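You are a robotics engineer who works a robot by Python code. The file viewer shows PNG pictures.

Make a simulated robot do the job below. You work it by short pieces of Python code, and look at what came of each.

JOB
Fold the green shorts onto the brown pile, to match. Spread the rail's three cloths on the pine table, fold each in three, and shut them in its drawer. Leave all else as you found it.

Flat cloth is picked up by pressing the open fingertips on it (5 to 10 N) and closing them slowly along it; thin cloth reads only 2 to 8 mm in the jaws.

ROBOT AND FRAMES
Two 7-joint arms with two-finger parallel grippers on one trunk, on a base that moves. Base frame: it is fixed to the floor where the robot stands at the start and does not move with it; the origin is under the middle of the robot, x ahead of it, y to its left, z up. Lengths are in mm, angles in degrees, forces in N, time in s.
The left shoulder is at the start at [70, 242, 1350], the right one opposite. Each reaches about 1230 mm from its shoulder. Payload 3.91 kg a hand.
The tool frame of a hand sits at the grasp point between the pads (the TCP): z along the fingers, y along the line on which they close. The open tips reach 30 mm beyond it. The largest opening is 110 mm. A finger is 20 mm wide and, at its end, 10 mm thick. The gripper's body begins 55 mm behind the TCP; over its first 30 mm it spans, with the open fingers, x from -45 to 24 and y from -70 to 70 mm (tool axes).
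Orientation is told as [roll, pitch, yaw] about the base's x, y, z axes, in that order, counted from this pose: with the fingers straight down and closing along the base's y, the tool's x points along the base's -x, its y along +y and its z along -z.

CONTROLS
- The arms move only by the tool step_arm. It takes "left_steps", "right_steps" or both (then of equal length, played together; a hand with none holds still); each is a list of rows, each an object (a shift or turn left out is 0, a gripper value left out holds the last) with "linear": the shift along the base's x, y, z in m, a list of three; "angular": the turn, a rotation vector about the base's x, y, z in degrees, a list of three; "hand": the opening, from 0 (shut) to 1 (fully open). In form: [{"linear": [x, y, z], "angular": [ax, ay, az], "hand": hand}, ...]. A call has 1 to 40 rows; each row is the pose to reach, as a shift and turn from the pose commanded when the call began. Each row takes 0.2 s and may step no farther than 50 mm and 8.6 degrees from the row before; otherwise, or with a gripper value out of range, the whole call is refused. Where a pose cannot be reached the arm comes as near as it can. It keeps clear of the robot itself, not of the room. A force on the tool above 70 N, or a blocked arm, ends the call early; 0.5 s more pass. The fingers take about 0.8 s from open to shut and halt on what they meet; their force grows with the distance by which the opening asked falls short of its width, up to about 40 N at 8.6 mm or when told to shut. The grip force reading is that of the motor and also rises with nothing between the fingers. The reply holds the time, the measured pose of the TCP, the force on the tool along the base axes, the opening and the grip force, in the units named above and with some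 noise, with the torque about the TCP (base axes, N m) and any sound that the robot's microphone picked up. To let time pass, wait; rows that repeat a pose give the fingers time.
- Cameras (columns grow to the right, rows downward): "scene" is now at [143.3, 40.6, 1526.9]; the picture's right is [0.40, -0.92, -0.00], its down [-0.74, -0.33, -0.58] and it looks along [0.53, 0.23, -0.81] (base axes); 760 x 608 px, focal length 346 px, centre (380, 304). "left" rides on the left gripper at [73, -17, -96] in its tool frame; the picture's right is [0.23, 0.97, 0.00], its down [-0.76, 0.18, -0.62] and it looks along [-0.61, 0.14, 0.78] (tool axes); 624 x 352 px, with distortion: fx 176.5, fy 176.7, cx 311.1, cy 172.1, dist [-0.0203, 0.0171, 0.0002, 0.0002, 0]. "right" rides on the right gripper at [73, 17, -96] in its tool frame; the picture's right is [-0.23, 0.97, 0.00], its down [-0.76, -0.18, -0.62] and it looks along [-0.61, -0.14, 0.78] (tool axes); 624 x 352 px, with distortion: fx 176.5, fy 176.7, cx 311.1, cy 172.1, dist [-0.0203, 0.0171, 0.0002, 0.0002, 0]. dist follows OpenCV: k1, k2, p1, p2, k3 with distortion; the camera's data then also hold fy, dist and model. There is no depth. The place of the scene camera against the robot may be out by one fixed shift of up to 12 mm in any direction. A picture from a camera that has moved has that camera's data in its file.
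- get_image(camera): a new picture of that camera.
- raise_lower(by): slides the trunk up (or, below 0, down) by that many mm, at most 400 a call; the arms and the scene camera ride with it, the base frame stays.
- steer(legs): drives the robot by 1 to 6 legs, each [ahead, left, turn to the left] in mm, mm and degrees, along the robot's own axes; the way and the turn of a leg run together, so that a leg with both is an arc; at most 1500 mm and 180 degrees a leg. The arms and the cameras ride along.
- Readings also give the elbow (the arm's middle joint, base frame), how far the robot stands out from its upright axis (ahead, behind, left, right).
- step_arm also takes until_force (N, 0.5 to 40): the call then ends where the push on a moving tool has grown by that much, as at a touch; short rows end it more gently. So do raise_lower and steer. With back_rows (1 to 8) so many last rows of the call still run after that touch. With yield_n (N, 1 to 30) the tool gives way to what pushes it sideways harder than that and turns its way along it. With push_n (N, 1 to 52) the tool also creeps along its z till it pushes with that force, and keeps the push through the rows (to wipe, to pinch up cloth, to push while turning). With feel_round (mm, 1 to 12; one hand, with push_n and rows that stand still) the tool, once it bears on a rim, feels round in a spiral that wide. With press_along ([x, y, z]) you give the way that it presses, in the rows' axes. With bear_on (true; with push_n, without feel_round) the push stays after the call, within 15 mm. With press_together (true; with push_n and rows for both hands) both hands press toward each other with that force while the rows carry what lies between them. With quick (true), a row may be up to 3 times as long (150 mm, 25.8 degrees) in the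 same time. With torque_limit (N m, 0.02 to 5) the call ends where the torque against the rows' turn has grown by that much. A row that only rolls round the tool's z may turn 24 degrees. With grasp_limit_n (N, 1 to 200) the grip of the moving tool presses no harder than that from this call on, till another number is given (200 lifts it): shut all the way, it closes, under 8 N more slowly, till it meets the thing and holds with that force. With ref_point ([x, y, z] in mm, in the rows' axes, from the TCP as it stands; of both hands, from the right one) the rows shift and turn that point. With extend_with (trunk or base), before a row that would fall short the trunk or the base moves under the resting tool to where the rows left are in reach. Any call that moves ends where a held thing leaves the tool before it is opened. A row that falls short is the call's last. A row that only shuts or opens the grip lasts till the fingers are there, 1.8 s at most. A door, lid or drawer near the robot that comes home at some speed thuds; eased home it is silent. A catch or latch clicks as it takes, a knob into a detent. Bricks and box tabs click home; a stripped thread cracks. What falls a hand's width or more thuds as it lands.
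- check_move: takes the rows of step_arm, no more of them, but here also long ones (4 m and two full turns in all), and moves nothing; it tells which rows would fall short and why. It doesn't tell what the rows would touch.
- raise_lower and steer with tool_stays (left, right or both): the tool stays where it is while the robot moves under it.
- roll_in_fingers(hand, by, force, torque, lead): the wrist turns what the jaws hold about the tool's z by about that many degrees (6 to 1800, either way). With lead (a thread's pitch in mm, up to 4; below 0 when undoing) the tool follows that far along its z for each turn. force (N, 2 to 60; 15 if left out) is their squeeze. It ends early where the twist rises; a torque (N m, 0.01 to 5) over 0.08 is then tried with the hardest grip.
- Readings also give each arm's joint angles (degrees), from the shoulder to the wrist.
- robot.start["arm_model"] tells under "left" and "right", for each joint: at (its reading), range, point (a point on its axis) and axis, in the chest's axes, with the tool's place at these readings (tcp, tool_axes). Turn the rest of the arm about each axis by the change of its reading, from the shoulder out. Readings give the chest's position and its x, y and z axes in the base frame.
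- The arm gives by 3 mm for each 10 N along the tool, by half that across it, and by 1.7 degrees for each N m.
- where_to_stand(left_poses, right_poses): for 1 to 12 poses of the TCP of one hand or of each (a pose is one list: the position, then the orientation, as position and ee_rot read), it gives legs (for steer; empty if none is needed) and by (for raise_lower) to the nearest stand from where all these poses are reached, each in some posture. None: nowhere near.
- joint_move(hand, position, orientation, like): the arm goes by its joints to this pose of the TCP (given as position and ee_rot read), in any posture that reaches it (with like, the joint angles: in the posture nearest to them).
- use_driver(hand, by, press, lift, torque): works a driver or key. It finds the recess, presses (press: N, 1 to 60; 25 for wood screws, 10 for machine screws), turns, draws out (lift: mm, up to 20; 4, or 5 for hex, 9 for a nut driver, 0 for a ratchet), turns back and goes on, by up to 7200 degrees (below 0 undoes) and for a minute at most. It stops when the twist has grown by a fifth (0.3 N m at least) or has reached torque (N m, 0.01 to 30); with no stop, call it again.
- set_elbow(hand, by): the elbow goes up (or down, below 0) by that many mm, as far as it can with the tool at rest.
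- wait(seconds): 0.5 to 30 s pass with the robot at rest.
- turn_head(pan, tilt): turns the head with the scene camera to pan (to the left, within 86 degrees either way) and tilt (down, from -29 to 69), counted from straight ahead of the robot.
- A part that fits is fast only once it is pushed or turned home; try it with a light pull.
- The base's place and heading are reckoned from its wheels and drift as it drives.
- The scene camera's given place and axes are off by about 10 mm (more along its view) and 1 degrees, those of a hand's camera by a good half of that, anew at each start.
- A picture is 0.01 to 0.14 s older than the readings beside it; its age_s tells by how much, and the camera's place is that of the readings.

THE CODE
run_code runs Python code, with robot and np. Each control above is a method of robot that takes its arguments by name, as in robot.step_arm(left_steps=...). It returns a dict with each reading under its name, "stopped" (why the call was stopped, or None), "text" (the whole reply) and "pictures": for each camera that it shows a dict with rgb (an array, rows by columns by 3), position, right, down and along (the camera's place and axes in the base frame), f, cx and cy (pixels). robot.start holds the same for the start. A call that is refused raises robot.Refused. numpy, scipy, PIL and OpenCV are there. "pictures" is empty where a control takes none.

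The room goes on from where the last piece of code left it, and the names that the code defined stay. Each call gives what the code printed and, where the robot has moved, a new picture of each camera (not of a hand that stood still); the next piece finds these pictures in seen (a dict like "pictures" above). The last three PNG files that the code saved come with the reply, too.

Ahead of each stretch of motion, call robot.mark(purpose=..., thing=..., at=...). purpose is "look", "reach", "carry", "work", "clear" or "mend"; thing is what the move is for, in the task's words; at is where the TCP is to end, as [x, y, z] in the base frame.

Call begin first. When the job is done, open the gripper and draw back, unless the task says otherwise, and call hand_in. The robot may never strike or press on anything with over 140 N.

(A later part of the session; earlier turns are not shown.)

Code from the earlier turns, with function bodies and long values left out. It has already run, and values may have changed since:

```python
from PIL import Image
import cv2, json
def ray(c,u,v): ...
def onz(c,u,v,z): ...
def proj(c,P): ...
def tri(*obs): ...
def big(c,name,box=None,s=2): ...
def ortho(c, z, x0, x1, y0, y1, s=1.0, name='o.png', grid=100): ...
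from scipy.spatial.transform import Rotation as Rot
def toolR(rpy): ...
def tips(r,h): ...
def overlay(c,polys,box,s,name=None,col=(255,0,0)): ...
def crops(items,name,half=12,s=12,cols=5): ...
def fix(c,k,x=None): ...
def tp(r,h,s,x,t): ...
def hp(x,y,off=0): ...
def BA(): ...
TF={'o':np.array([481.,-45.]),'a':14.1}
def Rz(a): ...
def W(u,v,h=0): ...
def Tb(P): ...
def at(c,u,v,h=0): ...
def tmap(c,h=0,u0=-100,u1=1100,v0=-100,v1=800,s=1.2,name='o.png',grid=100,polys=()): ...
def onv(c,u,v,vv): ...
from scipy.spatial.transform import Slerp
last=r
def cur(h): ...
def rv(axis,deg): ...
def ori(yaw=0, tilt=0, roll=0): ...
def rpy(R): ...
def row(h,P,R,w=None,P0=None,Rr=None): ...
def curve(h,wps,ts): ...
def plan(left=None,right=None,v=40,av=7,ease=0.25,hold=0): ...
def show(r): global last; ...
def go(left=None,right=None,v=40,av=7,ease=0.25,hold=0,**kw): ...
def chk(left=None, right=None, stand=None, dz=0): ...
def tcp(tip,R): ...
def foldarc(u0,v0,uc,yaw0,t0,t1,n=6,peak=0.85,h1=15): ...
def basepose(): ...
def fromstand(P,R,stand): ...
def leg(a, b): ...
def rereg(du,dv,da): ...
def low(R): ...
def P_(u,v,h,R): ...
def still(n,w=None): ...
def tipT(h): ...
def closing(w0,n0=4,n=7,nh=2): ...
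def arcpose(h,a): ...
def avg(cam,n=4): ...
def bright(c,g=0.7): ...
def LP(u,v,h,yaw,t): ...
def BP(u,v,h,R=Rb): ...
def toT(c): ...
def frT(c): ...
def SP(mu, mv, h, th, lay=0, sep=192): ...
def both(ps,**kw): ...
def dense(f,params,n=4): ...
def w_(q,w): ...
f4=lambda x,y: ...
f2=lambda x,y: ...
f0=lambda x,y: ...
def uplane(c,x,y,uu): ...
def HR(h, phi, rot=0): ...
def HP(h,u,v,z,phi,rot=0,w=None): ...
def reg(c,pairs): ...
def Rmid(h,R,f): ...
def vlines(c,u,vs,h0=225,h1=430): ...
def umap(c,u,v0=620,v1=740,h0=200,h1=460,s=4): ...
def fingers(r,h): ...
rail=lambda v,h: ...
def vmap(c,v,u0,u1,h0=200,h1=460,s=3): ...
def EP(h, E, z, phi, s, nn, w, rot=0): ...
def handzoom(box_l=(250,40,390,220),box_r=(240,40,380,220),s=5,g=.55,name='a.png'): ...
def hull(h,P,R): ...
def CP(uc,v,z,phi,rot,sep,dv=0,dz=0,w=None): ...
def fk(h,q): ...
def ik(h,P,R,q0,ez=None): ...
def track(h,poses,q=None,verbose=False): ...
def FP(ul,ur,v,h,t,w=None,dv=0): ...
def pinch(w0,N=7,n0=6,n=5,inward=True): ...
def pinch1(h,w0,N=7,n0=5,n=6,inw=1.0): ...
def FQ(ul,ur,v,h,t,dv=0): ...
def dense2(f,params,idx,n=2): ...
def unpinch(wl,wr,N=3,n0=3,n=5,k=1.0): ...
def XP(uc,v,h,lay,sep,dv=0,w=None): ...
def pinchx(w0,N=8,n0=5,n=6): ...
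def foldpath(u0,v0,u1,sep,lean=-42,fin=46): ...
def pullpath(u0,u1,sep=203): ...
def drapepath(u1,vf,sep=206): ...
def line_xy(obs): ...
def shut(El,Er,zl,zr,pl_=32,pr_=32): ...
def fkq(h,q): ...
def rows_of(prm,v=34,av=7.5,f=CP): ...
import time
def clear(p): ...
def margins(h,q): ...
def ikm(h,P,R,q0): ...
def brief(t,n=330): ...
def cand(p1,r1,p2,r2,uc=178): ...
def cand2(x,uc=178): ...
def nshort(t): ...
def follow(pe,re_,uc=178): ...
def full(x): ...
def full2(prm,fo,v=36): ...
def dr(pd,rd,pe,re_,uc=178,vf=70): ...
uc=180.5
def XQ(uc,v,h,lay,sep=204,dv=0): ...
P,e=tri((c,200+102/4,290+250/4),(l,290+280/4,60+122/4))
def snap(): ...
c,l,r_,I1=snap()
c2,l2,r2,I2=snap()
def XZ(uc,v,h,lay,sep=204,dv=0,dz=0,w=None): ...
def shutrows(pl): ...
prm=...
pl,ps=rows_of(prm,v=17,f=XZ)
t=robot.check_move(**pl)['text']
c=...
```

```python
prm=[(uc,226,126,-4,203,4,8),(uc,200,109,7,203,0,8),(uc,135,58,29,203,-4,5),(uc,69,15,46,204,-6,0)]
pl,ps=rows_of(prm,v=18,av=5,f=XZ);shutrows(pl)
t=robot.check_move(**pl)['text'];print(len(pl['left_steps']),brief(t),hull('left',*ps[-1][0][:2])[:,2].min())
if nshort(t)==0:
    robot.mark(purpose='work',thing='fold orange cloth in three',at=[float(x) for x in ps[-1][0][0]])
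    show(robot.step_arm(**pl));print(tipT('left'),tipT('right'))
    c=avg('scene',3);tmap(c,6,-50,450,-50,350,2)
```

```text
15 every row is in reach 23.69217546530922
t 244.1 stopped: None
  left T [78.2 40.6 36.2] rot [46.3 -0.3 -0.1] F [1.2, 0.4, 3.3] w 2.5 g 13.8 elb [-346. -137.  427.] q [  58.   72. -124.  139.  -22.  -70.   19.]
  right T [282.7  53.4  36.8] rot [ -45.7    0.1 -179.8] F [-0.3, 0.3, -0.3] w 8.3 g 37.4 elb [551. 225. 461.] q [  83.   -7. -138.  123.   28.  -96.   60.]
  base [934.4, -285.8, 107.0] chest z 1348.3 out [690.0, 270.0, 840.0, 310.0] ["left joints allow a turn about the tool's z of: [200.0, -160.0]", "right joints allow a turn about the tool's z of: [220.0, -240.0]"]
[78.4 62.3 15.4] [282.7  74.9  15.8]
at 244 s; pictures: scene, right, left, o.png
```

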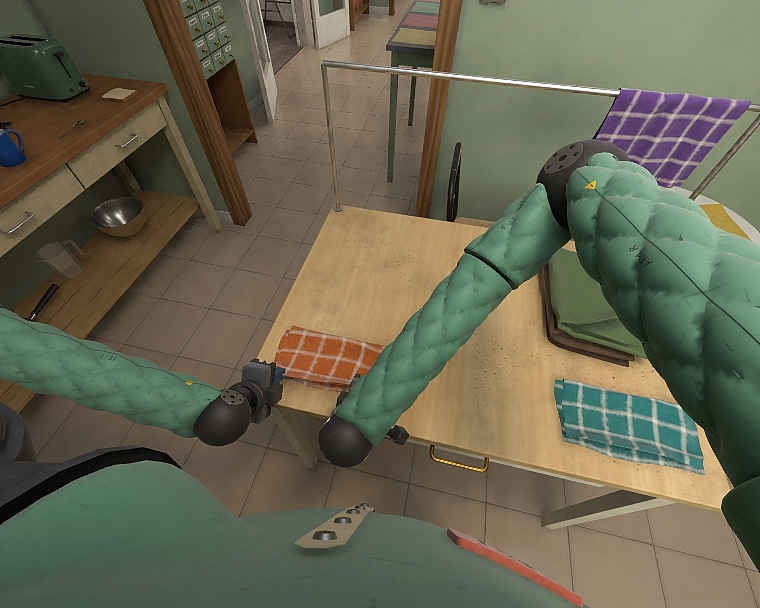

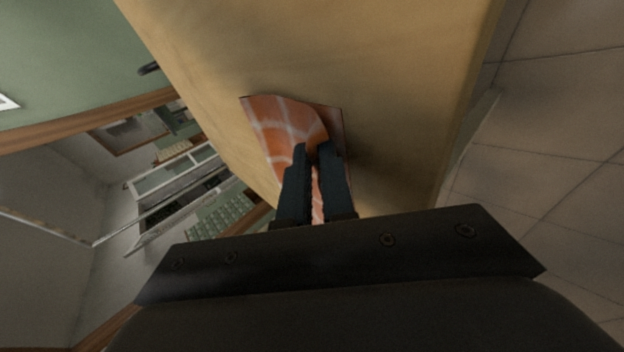

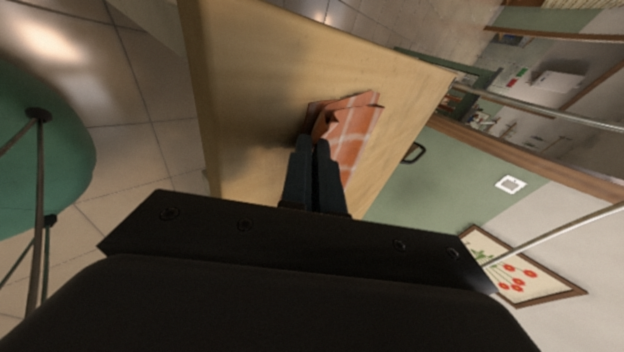

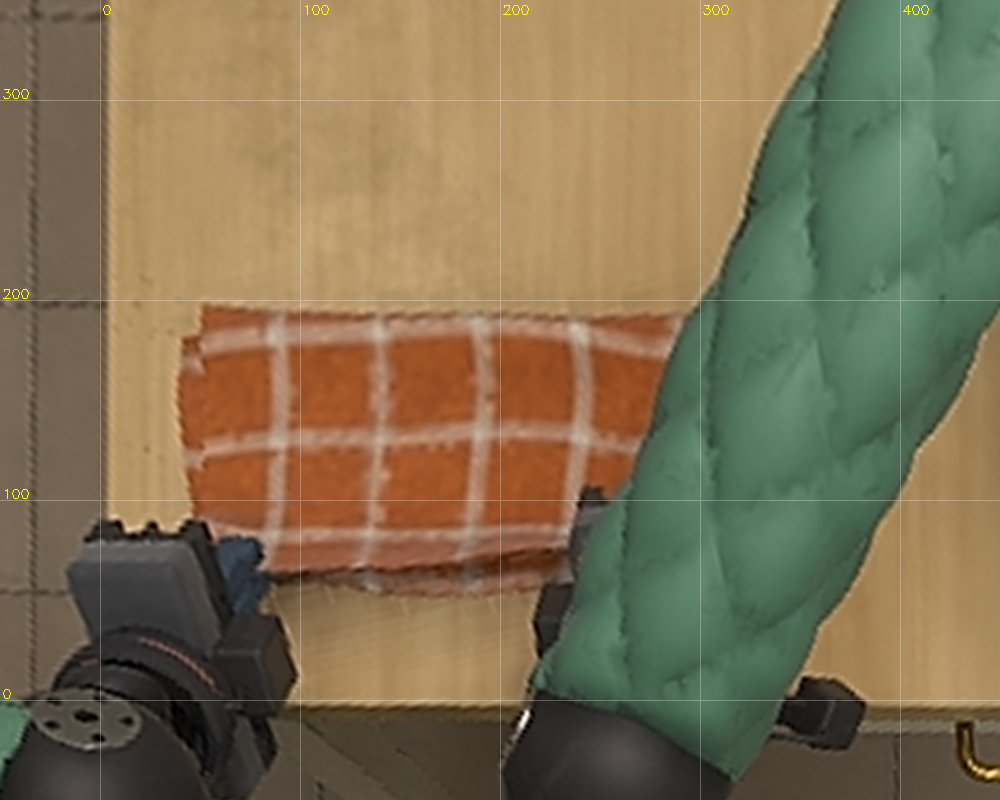

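```python
rel=[XZ(uc,72,22,46,204,-6,0,22),XZ(uc,36,24,46,204,-6,0,24),XZ(uc,20,70,40,215,-3,0,24)]
def pre(S,du=0):
    # poses relative to the present stand which become the pre-hover after the drive
    d=400-S
    return [(HP('left',655+d,300,230,55,55,24),HP('right',960+d,300,240,58,55,24)),(HP('left',645+d,540,360,37,8,24),HP('right',965+d,540,388,45,8,24))]
def purple(S,El=(684,657),Er=(930,661),pull=None,u1=500):
    u0=(El[0]+Er[0])/2
    ps=[(EP('left',El,362,35,-28,5,24),EP('right',Er,392,44,-28,5,24)),(EP('left',El,362,35,20,5,24),EP('right',Er,385,44,20,5,24)),CP(u0,646,250,32,0,198)]
    pull=pull or [(u0-5,540,290,33,28,201),(u0-20,420,390,33,48,203),(u0-70,340,450,33,55,203),(u1+90,420,452,36,45,203),(u1,515,438,42,40,203),(u1,275,186,50,55,206),(u1,70,18,52,80,206)]
    ps+=[CP(*p) for p in pull]
    ps+=[CP(u1,70,26,52,80,296),CP(u1,95,62,62,84,296),XP(u1,165,75,0,230),XP(u1,190,8,0,204),XP(u1,15,290,-30,204),XP(u1,226,126,-4,204),XP(u1,69,15,46,204)]
    sh=W(400,0)-W(S,0)
    return [tuple((q[0]+sh,q[1],q[2]) for q in p) for p in ps]
for S in (560,600,640,680):
    ps=rel+pre(S)+purple(S)
    print(S,len(ps),brief(chk([p[0] for p in ps],[p[1] for p in ps]),420))
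```

```text
560 22 left hand would fall short: row 3, 4 (row 3: joint 4 at its end (1 is at the shoulder); short by 29.0 mm and 3.0 degrees; the last pose is in reach with the trunk moved by -750.0 mm; with extend_with the robot looks for a place from which the rows are in reach)
600 22 left hand would fall short: row 3, 4 (row 3: joint 4 at its end (1 is at the shoulder); short by 29.0 mm and 3.0 degrees; another posture of the arm reaches the last pose; with extend_with the robot looks for a place from which the rows are in reach)
640 22 left hand would fall short: row 3, 4 (row 3: joint 4 at its end (1 is at the shoulder); short by 29.0 mm and 3.0 degrees; another posture of the arm reaches the last pose; with extend_with the robot looks for a place from which the rows are in reach)
680 22 left hand would fall short: row 3, 4 (row 3: joint 4 at its end (1 is at the shoulder); short by 29.0 mm and 3.0 degrees; another posture of the arm reaches the last pose; with extend_with the robot looks for a place from which the rows are in reach)
at 244 s; pictures: scene
```

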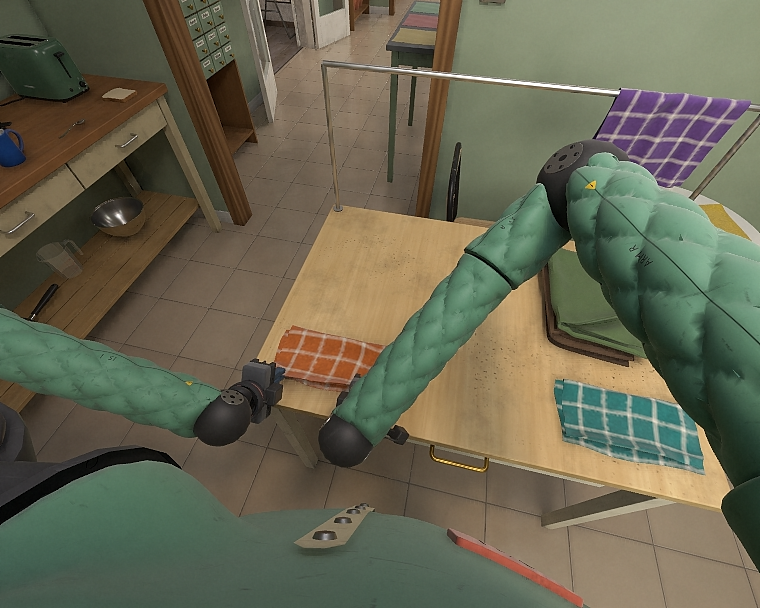

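```python
S=600;d=400-S
PL,PR_=HP('left',645+d,540,360,37,8,24),HP('right',965+d,540,388,45,8,24)
def mixR(A,B,f): return Slerp([0,1],Rot.from_matrix([A,B]))(f).as_matrix()
r3=XZ(uc,40,75,28,210,-3,0,24)
def mid(A,B,f,lift):
    return (A[0]+(B[0]-A[0])*f+np.array([0,0,lift]),mixR(A[1],B[1],f),24)
way=[XZ(uc,72,22,46,204,-6,0,22),XZ(uc,38,24,45,204,-6,0,24),r3,(mid(r3[0],PL,.35,45),mid(r3[1],PR_,.35,45)),(PL,PR_)]
pl=plan([q[0] for q in way[1:]],[q[1] for q in way[1:]],v=40,av=7.5,ease=0.3)
op=way[0]
# open while rising a little, then draw back
a=[row('left',*op[0])]*2;b=[row('right',op[1][0],op[1][1],26)]*2
sv=dict(last)
def fake(L,R):
    global last
    last=dict(last)
    for h,q in (('left',L),('right',R)):
        last[h+'_position']=list(q[0]);last[h+'_grip_width']=q[2]
fake(op[0],op[1]);pl0=plan([q[0] for q in way[1:]],[q[1] for q in way[1:]],v=40,av=7.5,ease=0.6);last=sv
for h,A,q in (('left',a,op[0]),('right',b,op[1])):
    off=(q[0]-cur(h)[0])/1000
    for x in pl0[h+'_steps']:
        x=dict(x);x['linear']=[float(t) for t in np.array(x['linear'])+off];A.append(x)
print(len(a),[(Rz(-TF['a'])@np.array(x['linear'])*1000).round().tolist() for x in a[:9]])
ps=purple(S)
n=len(a);print(brief(robot.check_move(left_steps=a,right_steps=b)['text']))
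ps2=way+ps;print(brief(chk([p[0] for p in ps2],[p[1] for p in ps2]),400))
for q in way[2:]: print(hull('left',*q[0][:2])[:,2].min().round(),hull('right',*q[1][:2])[:,2].min().round(),hull('left',*q[0][:2])[:,1].max().round(),hull('right',*q[1][:2])[:,1].max().round())
```

```text
36 [[0.0, 4.0, 7.0], [0.0, 4.0, 7.0], [0.0, -11.0, 7.0], [0.0, -24.0, 8.0], [0.0, -30.0, 9.0], [-0.0, -29.0, 13.0], [-1.0, -28.0, 21.0], [-2.0, -25.0, 33.0], [-3.0, -22.0, 50.0]]
left hand would fall short: row 8, 9, 10, 11, 12, 13, 14, 15, 16, 17, 18 (row 8: joint 4 at its end (1 is at the shoulder); short by 3.0 mm and 1.0 degrees; another posture of the arm reaches the last pose; with extend_with the robot looks for a place from which the rows are in reach)
left hand would fall short: row 3, 4 (row 3: joint 4 at its end (1 is at the shoulder); short by 35.0 mm and 9.0 degrees; another posture of the arm reaches the last pose; with extend_with the robot looks for a place from which the rows are in reach)
117.0 117.0 59.0 65.0
237.0 245.0 235.0 235.0
279.0 308.0 551.0 536.0
at 244 s; pictures: scene
```

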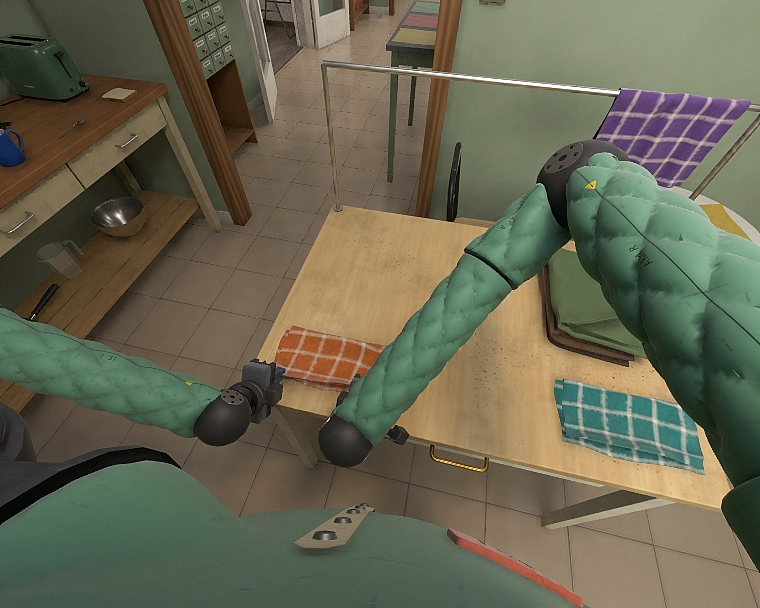

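```python
def blend(uL,uR,v,h,lay,f):
    A=XP(uc,v,h,lay,204);out=[]
    for u,Aq,B in ((uL,A[0],PL),(uR,A[1],PR_)):
        R=mixR(Aq[1],B[1],f);out.append((tcp(W(u,v,h),R),R,24))
    return tuple(out)
def build(way,op,wr=26,v=42,av=7.8,ease=0.5):
    global last
    a=[row('left',*op[0])]*2;b=[row('right',op[1][0],op[1][1],wr)]*2
    sv=dict(last);fake(op[0],op[1])
    try: pl0=plan([q[0] for q in way],[q[1] for q in way],v=v,av=av,ease=ease)
    finally: last=sv
    for h,A,q in (('left',a,op[0]),('right',b,op[1])):
        off=(q[0]-cur(h)[0])/1000
        for x in pl0[h+'_steps']:
            x=dict(x);x['linear']=[float(t) for t in np.array(x['linear'])+off];A.append(x)
    return a,b
for w2,w3 in [(blend(76,290,44,50,32,.1),blend(130,380,170,110,5,.4)),(blend(76,290,48,50,25,.15),blend(120,380,190,110,5,.45)),(blend(74,290,50,48,30,.2),blend(120,380,200,110,10,.5))]:
    way=[XZ(uc,38,24,44,204,-6,0,24),w2,w3,(PL,PR_)]
    a,b=build(way,op);ps2=[op]+way+purple(S)
    print(len(a),brief(robot.check_move(left_steps=a,right_steps=b)['text'],200),'||',brief(chk([p[0] for p in ps2],[p[1] for p in ps2]),200),[hull('left',*q[0][:2])[:,2].min().round() for q in way])
```

```text
31 every row is in reach || every row is in reach [np.float64(37.0), np.float64(81.0), np.float64(142.0), np.float64(279.0)]
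34 every row is in reach || every row is in reach [np.float64(37.0), np.float64(90.0), np.float64(131.0), np.float64(279.0)]
34 every row is in reach || every row is in reach [np.float64(37.0), np.float64(78.0), np.float64(118.0), np.float64(279.0)]
at 244 s; pictures: scene
```

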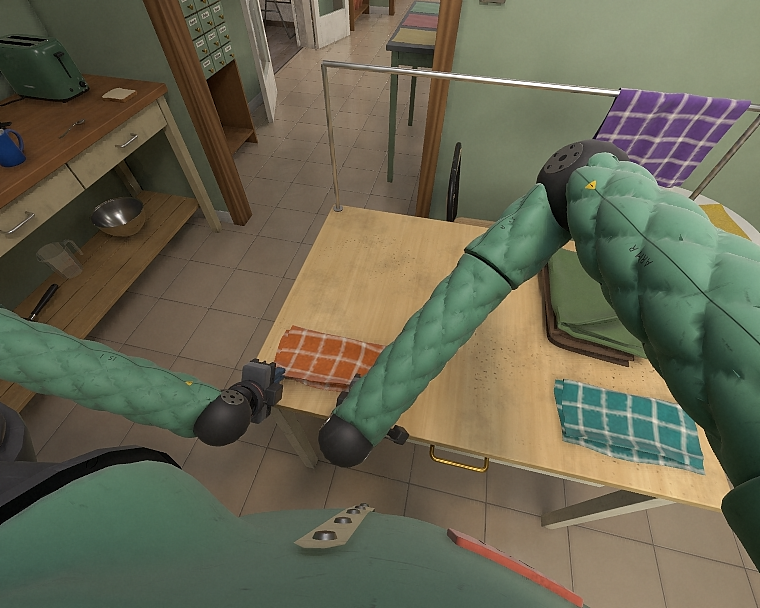

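```python
way=[XZ(uc,37,24,44,204,-5,0,24),blend(76,290,42,52,32,.1),blend(130,380,170,115,5,.4),(PL,PR_)]
a,b=build(way,op)
t=robot.check_move(left_steps=a,right_steps=b)['text'];print(len(a),brief(t))
if nshort(t)==0:
    robot.mark(purpose='reach',thing='purple cloth (after letting go of the orange cloth)',at=[float(x) for x in PL[0]])
    show(robot.step_arm(left_steps=a,right_steps=b));print(tipT('left'),tipT('right'))
    c=avg('scene',3);tmap(c,6,-50,1050,-50,350,1.3)
```

```text
31 every row is in reach
t 251.5 stopped: None
  left T [422.  522.3 361.6] rot [-51.4 -81.9  88.5] F [3.1, 2.4, 6.5] w 23.4 g 0.1 elb [-131.  100.  324.] q [ 58.  36. -65. 100.  49. -14.  22.]
  right T [787.2 519.9 389.8] rot [ 44.6 -81.8  90.1] F [-0.3, 0.8, -0.3] w 23.0 g 0.1 elb [1126.  -62.  547.] q [  91.   67. -106.   97.   29.   18.   62.]
  base [934.4, -285.7, 107.0] chest z 1349.5 out [930.0, 270.0, 620.0, 820.0] ["left joints allow a turn about the tool's z of: [350.0, -210.0]", "right joints allow a turn about the tool's z of: [130.0, -310.0]"]
[445.9 540.2 349.1] [766.1 541.  376.9]
at 251 s; pictures: scene, right, left, o.png
```

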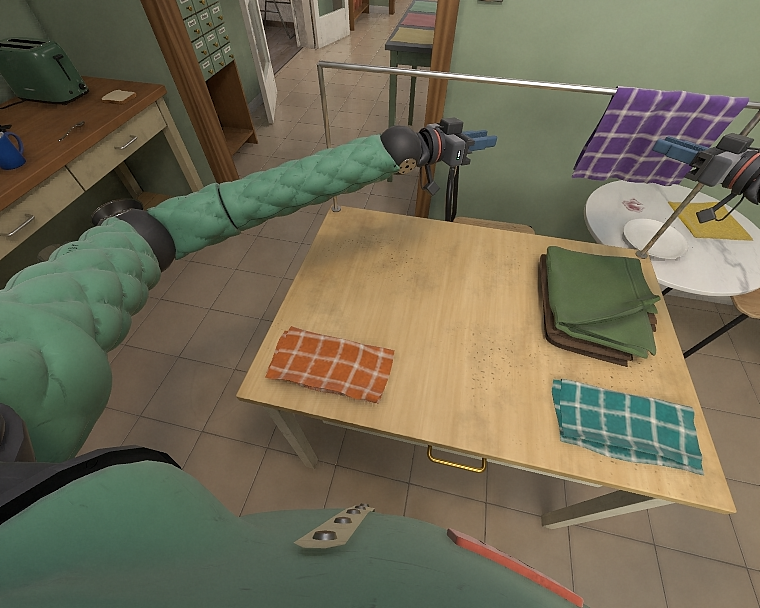

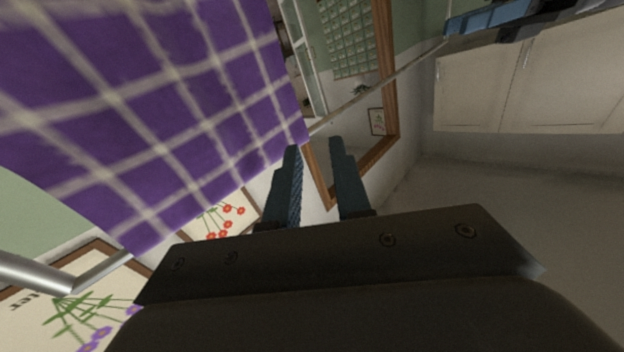

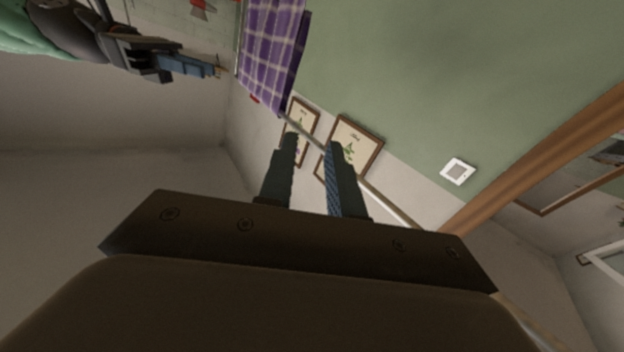

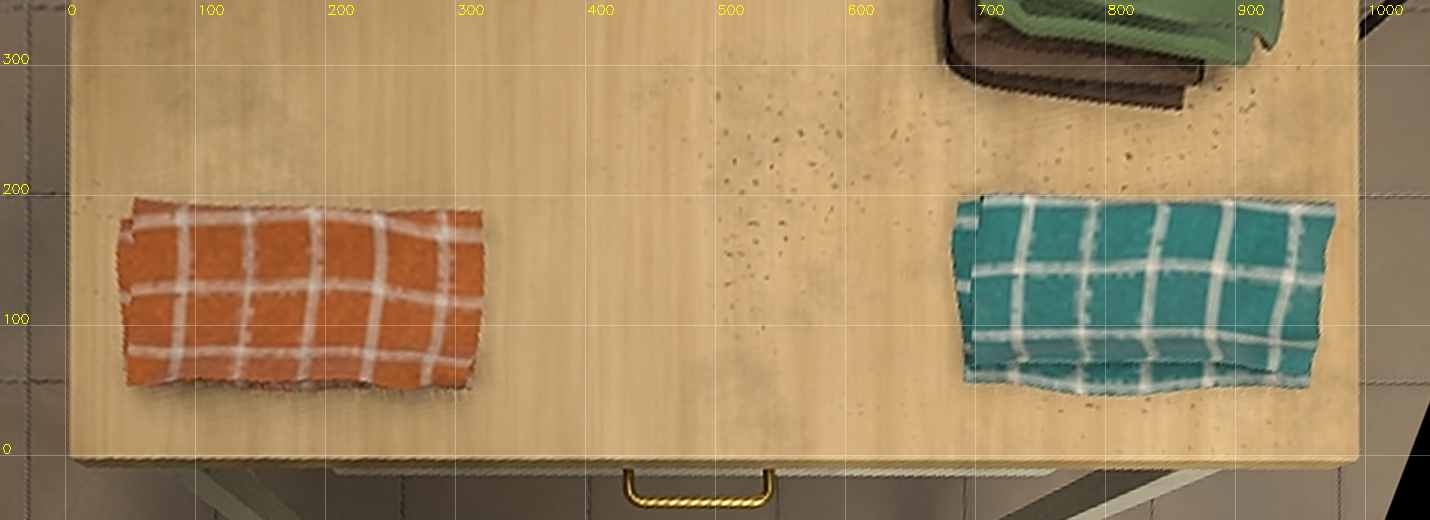

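```python
print(basepose())
lg=leg(basepose(),(600,-367,90));print(lg)
robot.mark(purpose='reach',thing='purple cloth',at=[float(x) for x in PL[0]+W(200,0)-W(0,0)])
show(robot.steer(legs=[lg]));print(basepose())
c=avg('scene',3);big(bright(c),'s.png',s=2)
```

```text
(np.float64(395.56687820882803), np.float64(-368.88646710063375), np.float64(89.43814393614036))
[2.88881193122904, -204.4222339855646, 0.5618560638596364]
t 253.8 stopped: None
  left T [613.4 525.4 361.6] rot [-50.8 -81.9  88.4] F [2.8, 2.1, 6.3] w 23.4 g 0.1 elb [ 64.  99. 324.] q [ 58.  36. -65. 100.  49. -14.  22.]
  right T [978.6 526.  389.3] rot [ 45.1 -81.8  90.1] F [-0.4, 0.9, -0.3] w 23.0 g 0.1 elb [1322.  -53.  547.] q [  91.   67. -106.   97.   29.   18.   62.]
  base [1128.1, -225.2, 107.5] chest z 1349.4 out [930.0, 270.0, 620.0, 820.0] 
(np.float64(598.4938438191323), np.float64(-369.6523836720559), np.float64(89.93814393614036))
at 254 s; pictures: scene, right, left, s.png
```

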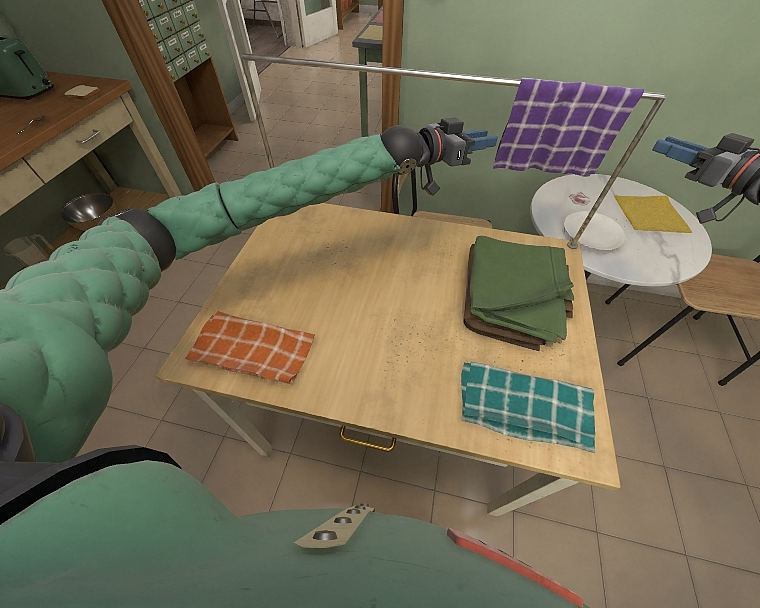

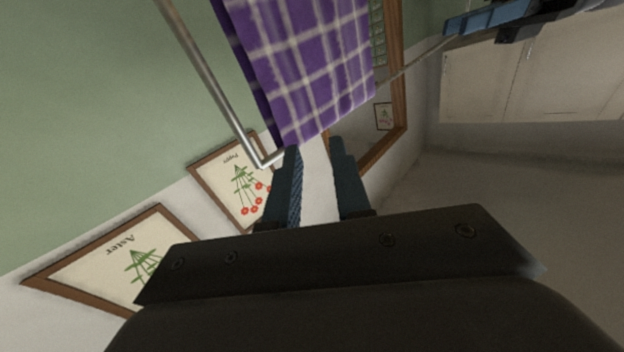

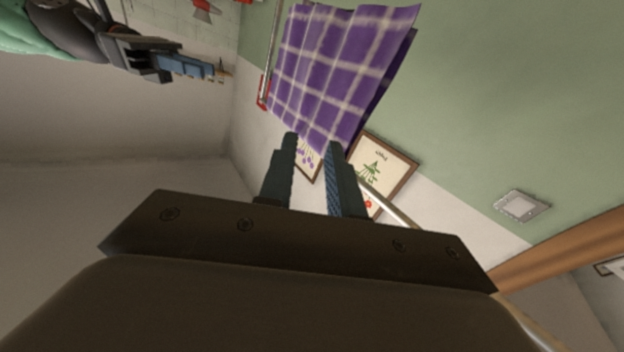

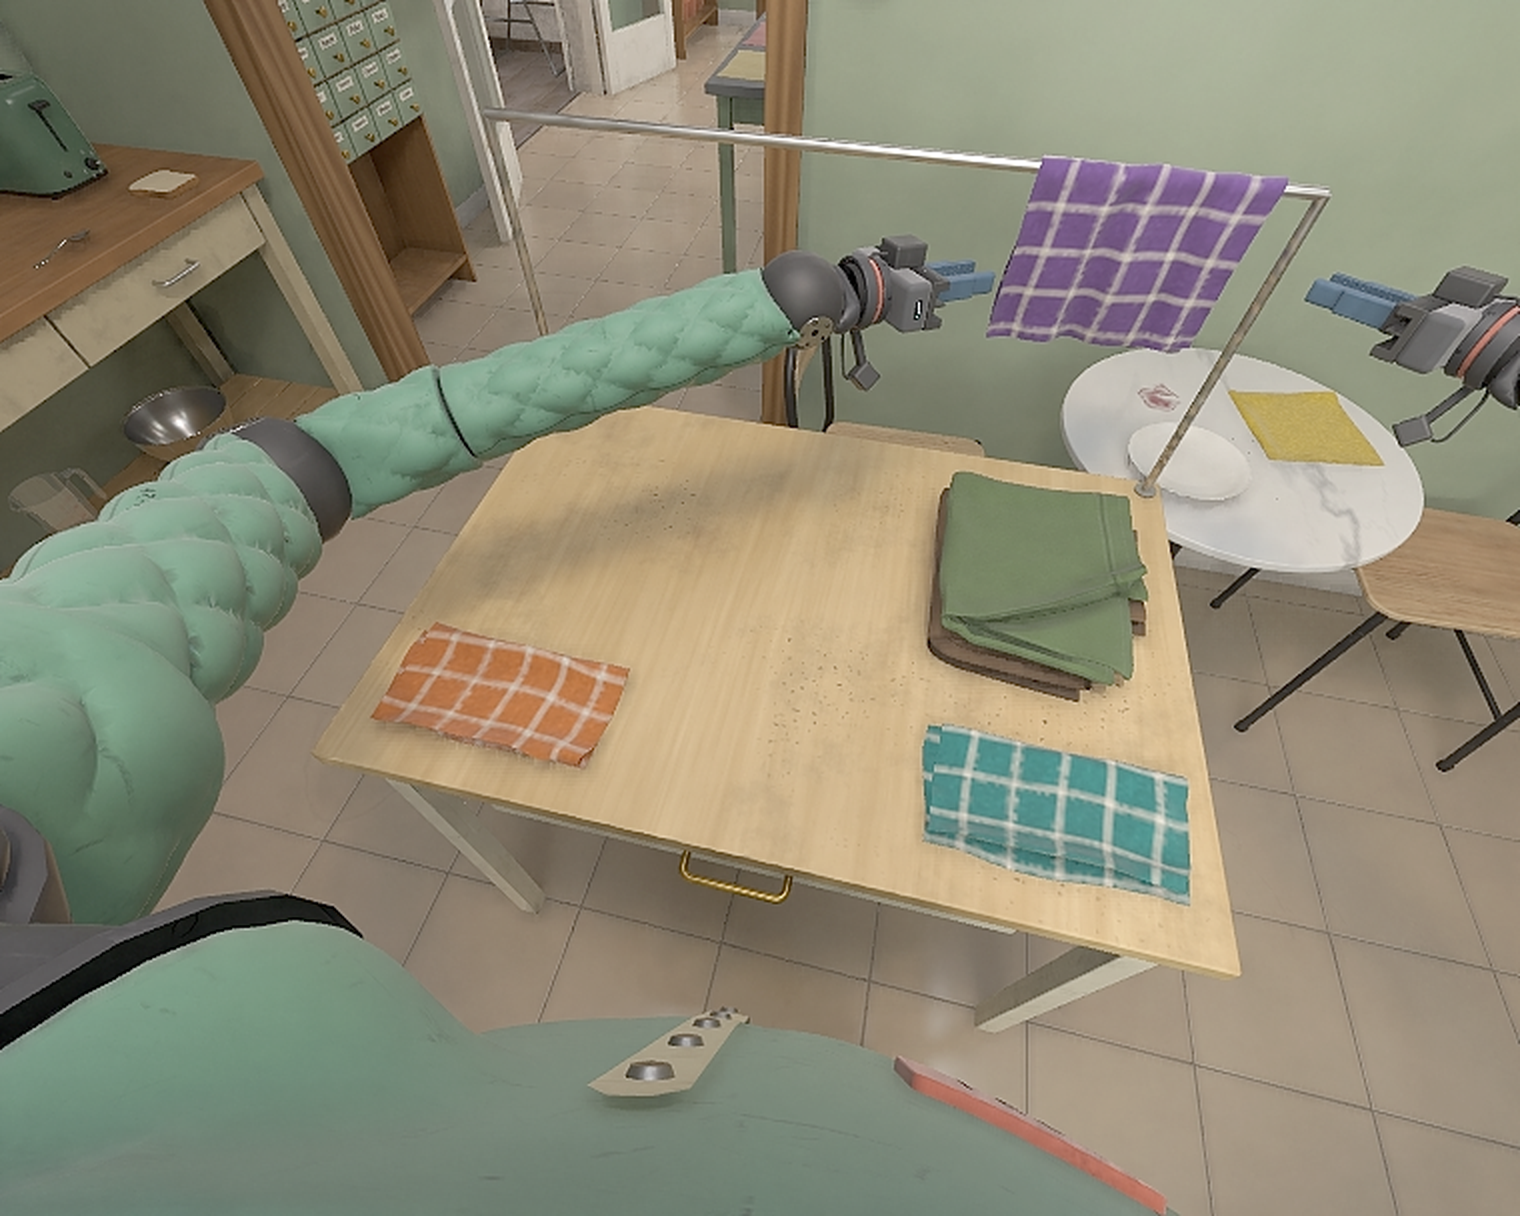

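```python
for px,h in (((157,376.5),0),((620,486),0),((573,245.5),4)): print(at(c,*px,h))
tmap(c,0,-50,1050,-60,760,1.3)
```

```text
[ 0.9 -1.4  0. ]
[994.8   3.1   0. ]
[969.9 671.3   4. ]
at 254 s; pictures: o.png
```

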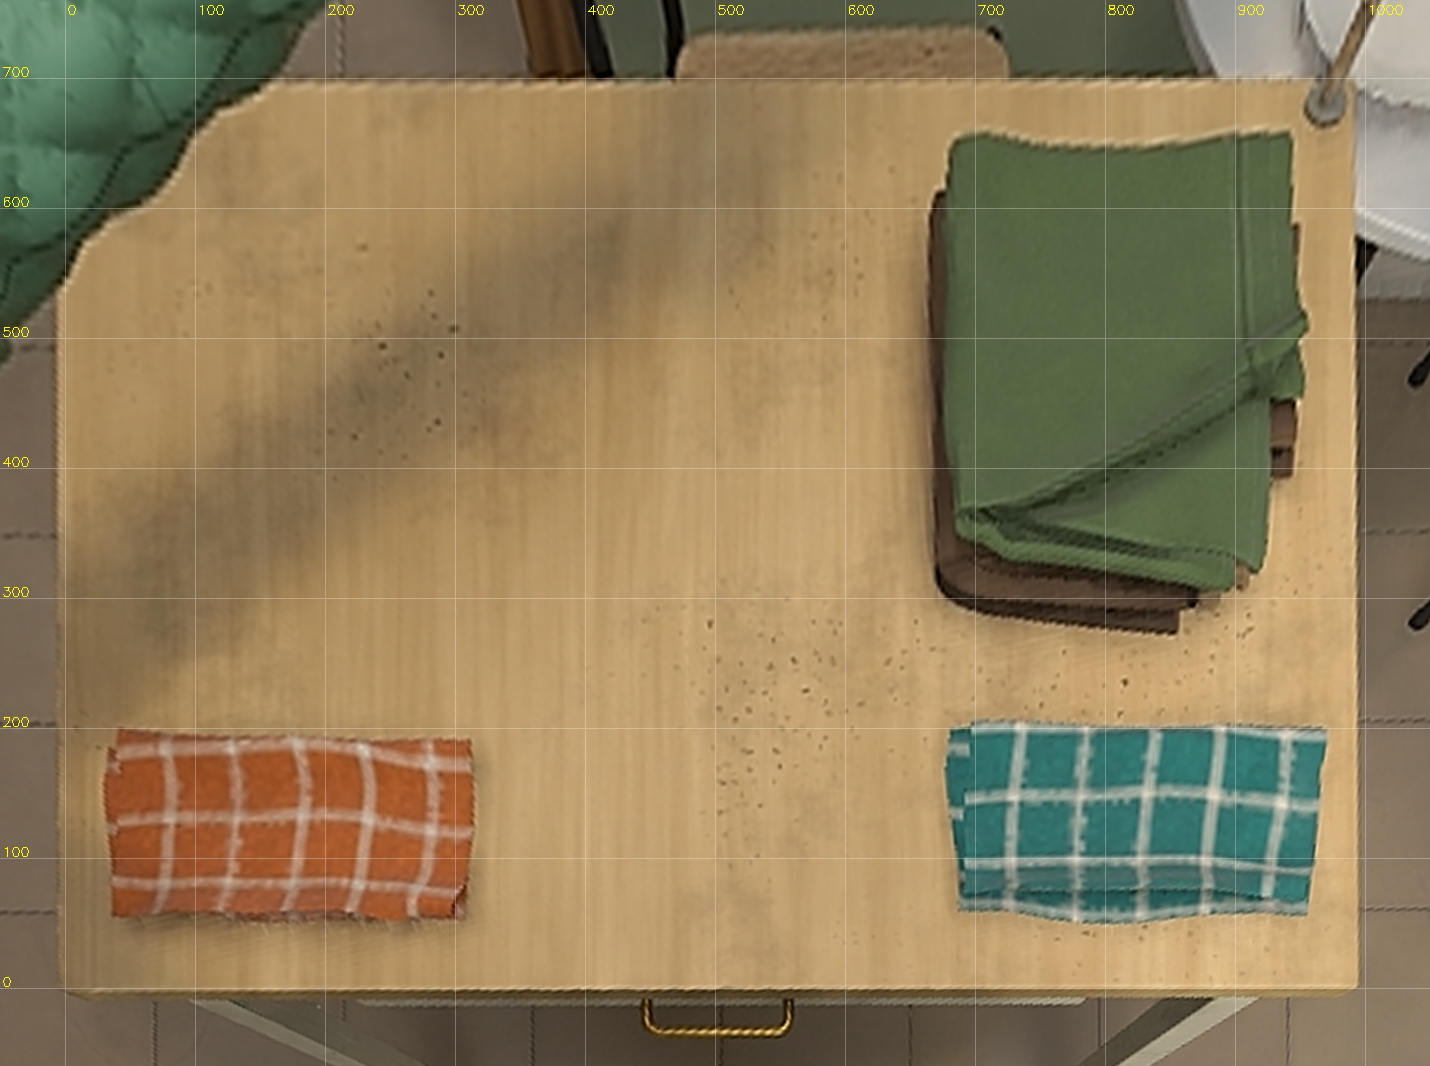

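```python
rereg(-6,0,0)
l=avg('left',3);r_=avg('right',3)
A=overlay(bright(l,.6),[],(250,0,430,180),5);B=overlay(bright(r_,.6),[],(200,0,380,180),5)
Image.fromarray(np.hstack([A,B])).save('h.png')
overlay(bright(c,.7),[],(480,65,680,195),7,'s.png');print(tipT('left'),tipT('right'))
```

```text
[643.2 543.5 349. ] [963.3 546.9 376.4]
at 254 s; pictures: h.png, s.png
```

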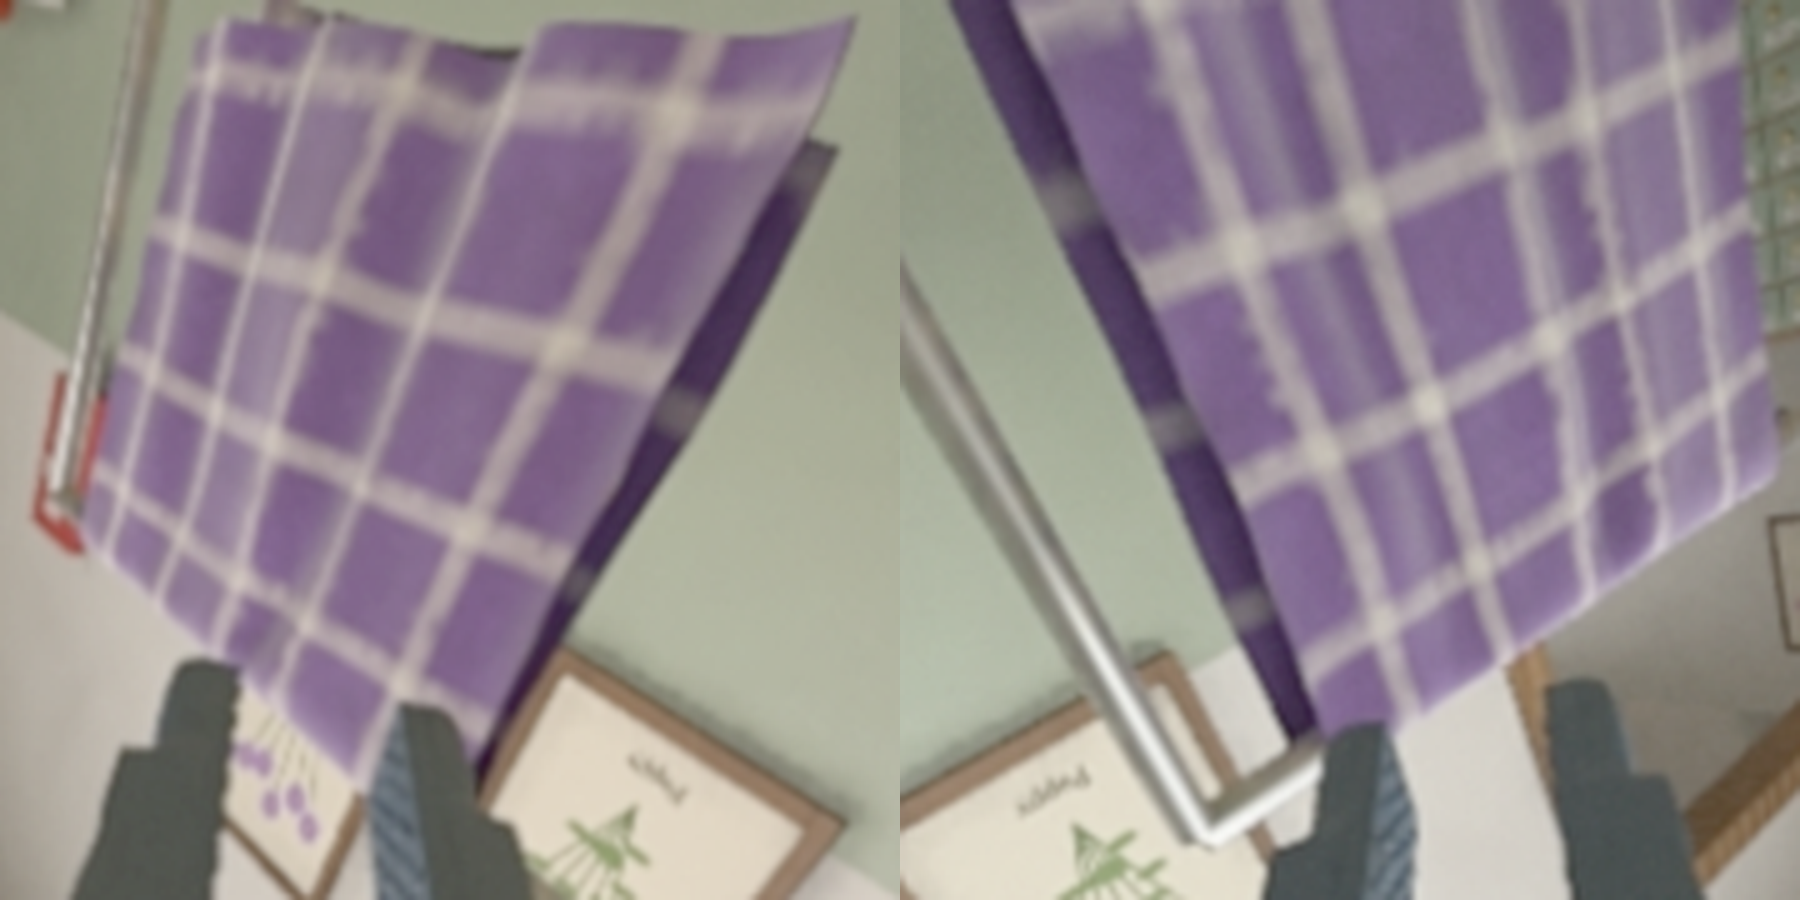

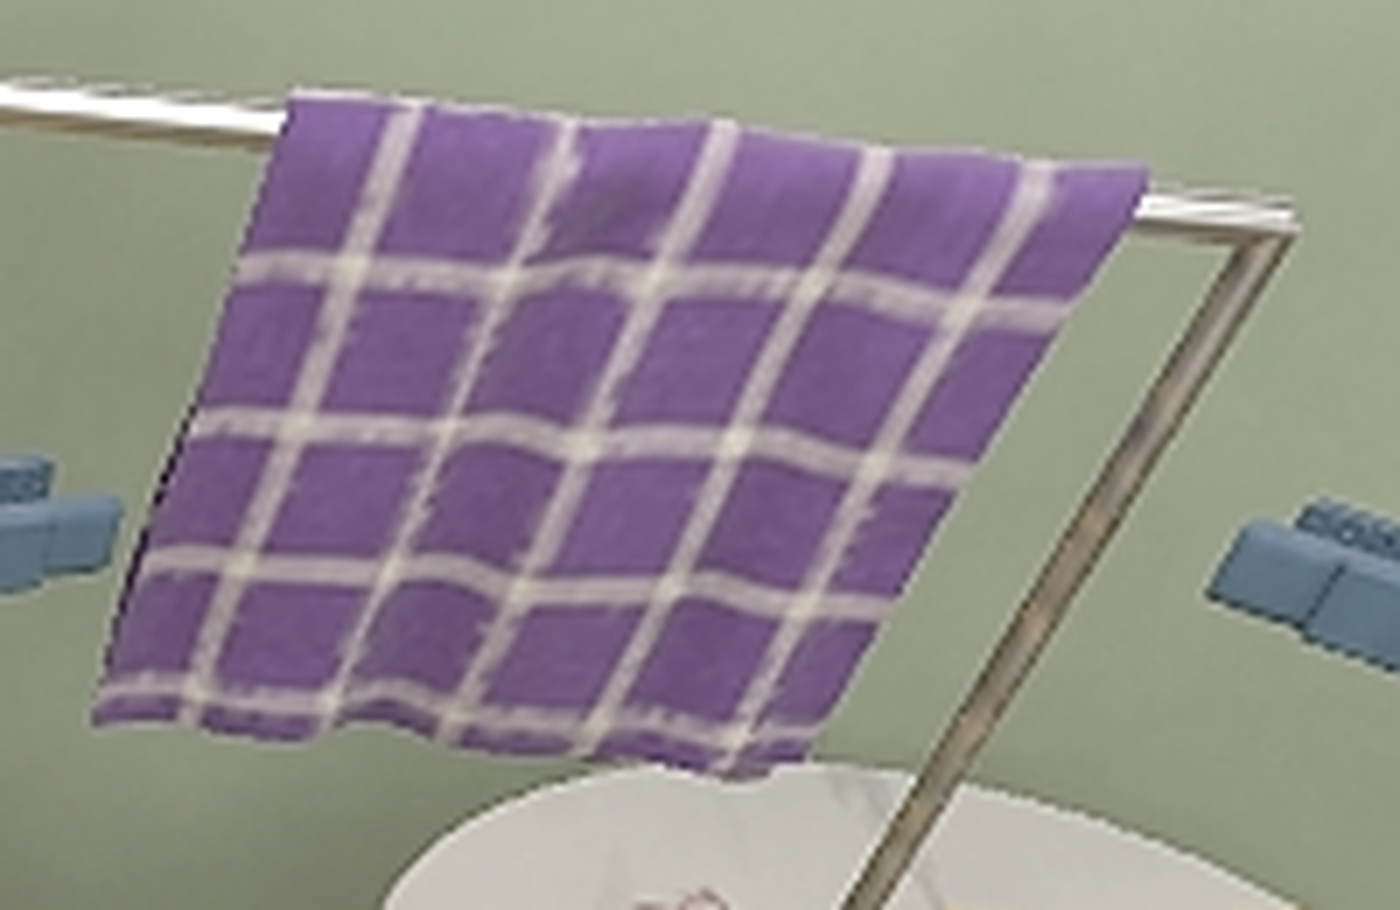

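```python
Lp=lambda x,y:(l,250+x/5-.5,y/5-.5);Rp=lambda x,y:(r_,200+(x-900)/5-.5,y/5-.5);Sp=lambda x,y:(c,480+x/7-.5,65+y/7-.5)
def T3(*o):
    P,e=tri(*o);return Tb(P).round(1),e
print('left edge')
for o in [(Lp(490,718),Sp(236,275),Rp(1765,358)),(Lp(568,565),Sp(190,425),Rp(1750,210)),(Lp(660,375),Sp(145,565),Rp(1738,42)),(Lp(820,105),Sp(102,692)),(Lp(857,17),Sp(92,725))]:
    print(T3(*o),T3(o[0],o[2]) if len(o)>2 else '')
print('right edge')
for o in [(Rp(1305,670),Sp(1066,315),Lp(97,470)),(Rp(1238,492),Sp(968,475),Lp(122,355)),(Rp(1145,290),Sp(888,608),Lp(155,228)),(Rp(1025,30),Sp(820,732),Lp(192,68))]:
    print(T3(*o),T3(o[0],o[2]))
print('first stripe column, left');
for o in [(Lp(405,690),Sp(350,272),Rp(1722,392)),(Lp(468,528),Sp(300,428),Rp(1700,250)),(Lp(565,350),Sp(243,568),Rp(1675,80)),(Lp(680,118),Sp(200,695))]: print(T3(*o))
print('first stripe column, right');
for o in [(Rp(1385,622),Sp(965,312),Lp(120,495)),(Rp(1325,452),Sp(875,465),Lp(150,378)),(Rp(1242,252),Sp(805,605),Lp(178,240)),(Rp(1155,5),Sp(745,735),Lp(208,75))]: print(T3(*o))
print('post top',T3(Lp(58,505),Rp(1210,825),Sp(1280,225)),T3(Lp(58,505),Rp(1210,825)))
print('post',line_xy([Lp(110,220),Rp(1030,520)]))
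```

```text
left edge
(array([684.5, 661.6, 382.9]), [1.7, 1.6, 0.6]) (array([685.9, 661.1, 382.7]), [0.7, 0.7])
(array([683.3, 659.9, 335.1]), [1.3, 1.5, 1.0]) (array([684.4, 659.3, 334.6]), [0.5, 0.5])
(array([682. , 656.6, 288.3]), [1.6, 1.6, 1.2]) (array([683.5, 656.3, 288.2]), [0.8, 0.8])
(array([678.8, 657.9, 238.3]), [0.9, 0.9]) 
(array([678.3, 654.2, 226.8]), [1.1, 1.1]) 
right edge
(array([927.3, 662.2, 395.7]), [1.3, 0.8, 1.0]) (array([927.6, 661.7, 395.3]), [1.1, 1.1])
(array([924.3, 660.6, 347.4]), [1.1, 0.7, 1.0]) (array([924.8, 660.2, 347.3]), [0.9, 0.9])
(array([923.5, 662.8, 301.2]), [0.7, 0.9, 0.7]) (array([924.1, 662.4, 301.1]), [0.5, 0.5])
(array([923.6, 664.6, 253.3]), [0.8, 1.4, 2.2]) (array([923.6, 664.1, 252.7]), [1.5, 1.5])
first stripe column, left
(array([717.2, 660.2, 388.3]), [2.1, 0.1, 2.2])
(array([718.3, 659.1, 339.4]), [1.0, 1.1, 0.5])
(array([714.4, 660.5, 290.8]), [0.4, 1.0, 0.8])
(array([713.1, 661.9, 241.3]), [0.6, 0.6])
first stripe column, right
(array([898.3, 658.7, 395.6]), [2.0, 0.7, 2.0])
(array([896. , 658.8, 348.2]), [1.9, 1.1, 1.9])
(array([897.2, 658.4, 301.1]), [1.5, 1.6, 1.6])
(array([897.5, 655.4, 255.2]), [1.1, 0.5, 1.2])
post top (array([971. , 669.6, 423.7]), [3.7, 3.8, 1.5]) (array([969.8, 670.1, 423.7]), [3.6, 3.6])
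post [972.  668.9]
at 254 s; pictures: none, as the robot has not moved
```

```python
A=umap(bright(l,.6),lambda H:684-(380-H)*0.03,620,720,200,450,4);B=umap(bright(r_,.6),lambda H:925+0*H,620,720,200,450,4)
Image.fromarray(np.hstack([A,B])).save('h.png')
print(line_xy([Lp(700,410),Sp(150,500)]),line_xy([Lp(700,410),Sp(135,545)]))
```

```text
[677.2 669.8] [676.3 668.2]
at 254 s; pictures: h.png
```

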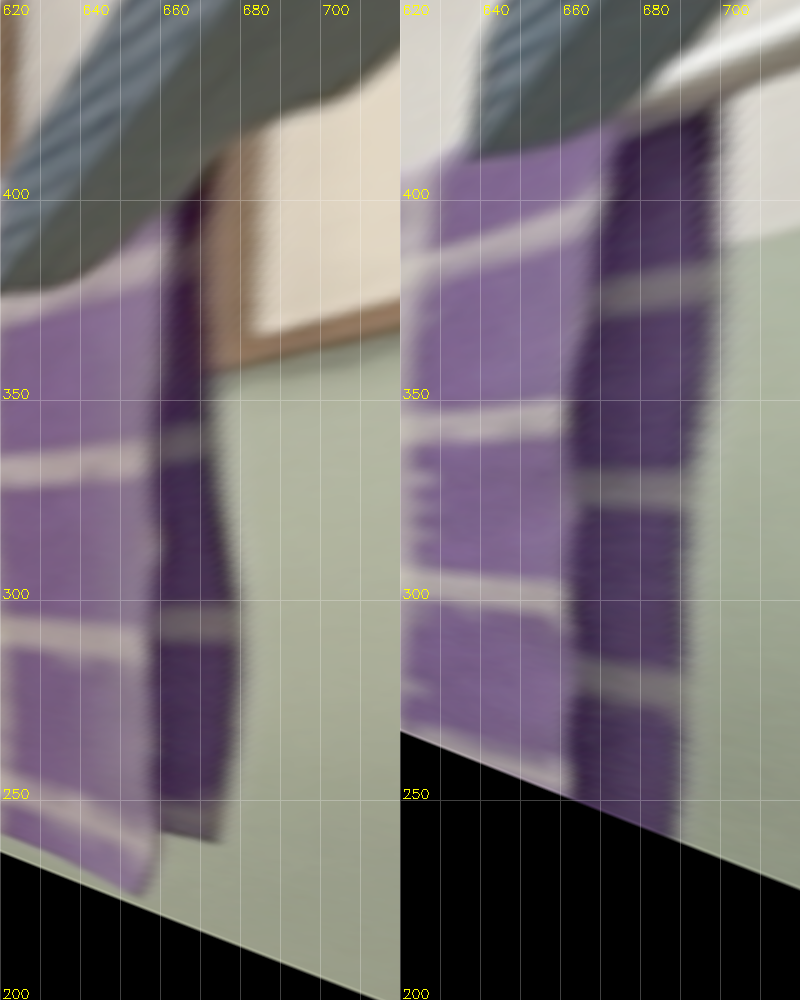

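```python
print(T3(Lp(197,35),Sp(803,762)))
El=(680,657);Er=(923.5,664);zl,zr=250,264
L=EP('left',El,zl,35,-28,4,24);Rr=EP('right',Er,zr,44,-28,4,24)
Lm=EP('left',El,zl+22,35,-62,-14,24);Rm=EP('right',Er,zr+24,44,-62,-14,24)
pl=plan([Lm,L],[Rm,Rr],v=26,ease=0.5)
t=robot.check_move(**pl)['text'];print(len(pl['left_steps']),brief(t))
print(hull('right',*Rr[:2]).round().tolist())
if nshort(t)==0:
    robot.mark(purpose='reach',thing='purple cloth',at=[float(x) for x in L[0]])
    show(robot.step_arm(**pl));print(tipT('left'),tipT('right'))
    c=avg('scene',3);l=avg('left',3);r_=avg('right',3)
    A=overlay(bright(l,.6),[],(250,0,430,180),5);B=overlay(bright(r_,.6),[],(200,0,380,180),5)
    Image.fromarray(np.hstack([A,B])).save('h.png');overlay(bright(c,.7),[],(470,95,670,225),7,'s.png')
```

```text
(array([923. , 663.1, 243. ]), [0.8, 0.8])
8 every row is in reach
[[1048.0, 630.0, 309.0], [1080.0, 599.0, 309.0], [951.0, 529.0, 309.0], [983.0, 498.0, 309.0], [1048.0, 630.0, 240.0], [1080.0, 599.0, 240.0], [951.0, 529.0, 240.0], [983.0, 498.0, 240.0], [1027.0, 587.0, 334.0], [1071.0, 546.0, 334.0], [993.0, 551.0, 334.0], [1036.0, 510.0, 334.0], [1042.0, 539.0, 209.0], [1016.0, 564.0, 209.0], [1017.0, 514.0, 209.0], [991.0, 539.0, 209.0], [1042.0, 539.0, 173.0], [1016.0, 564.0, 173.0], [1017.0, 514.0, 173.0], [991.0, 539.0, 173.0]]
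t 256.5 stopped: None
  left T [635.6 617.2 248.7] rot [-76.7 -89.8 111.6] F [3.0, 2.1, 6.6] w 23.4 g 0.0 elb [128. 157. 373.] q [ 68.  29. -88.  78.  51.  13.  22.]
  right T [957.9 618.1 264.5] rot [ 61.  -89.9  75.1] F [-0.4, 0.7, 0.0] w 23.0 g 0.0 elb [1259.   35.  448.] q [ 73.  54. -94.  78.  35.  29.  44.]
  base [1128.0, -225.2, 107.5] chest z 1350.0 out [1020.0, 270.0, 560.0, 740.0] ["left joints allow a turn about the tool's z of: [290.0, -160.0]", "right joints allow a turn about the tool's z of: [140.0, -280.0]"]
[660.2 634.3 238.7] [936.3 638.9 254.5]
at 257 s; pictures: scene, right, left, h.png, s.png
```

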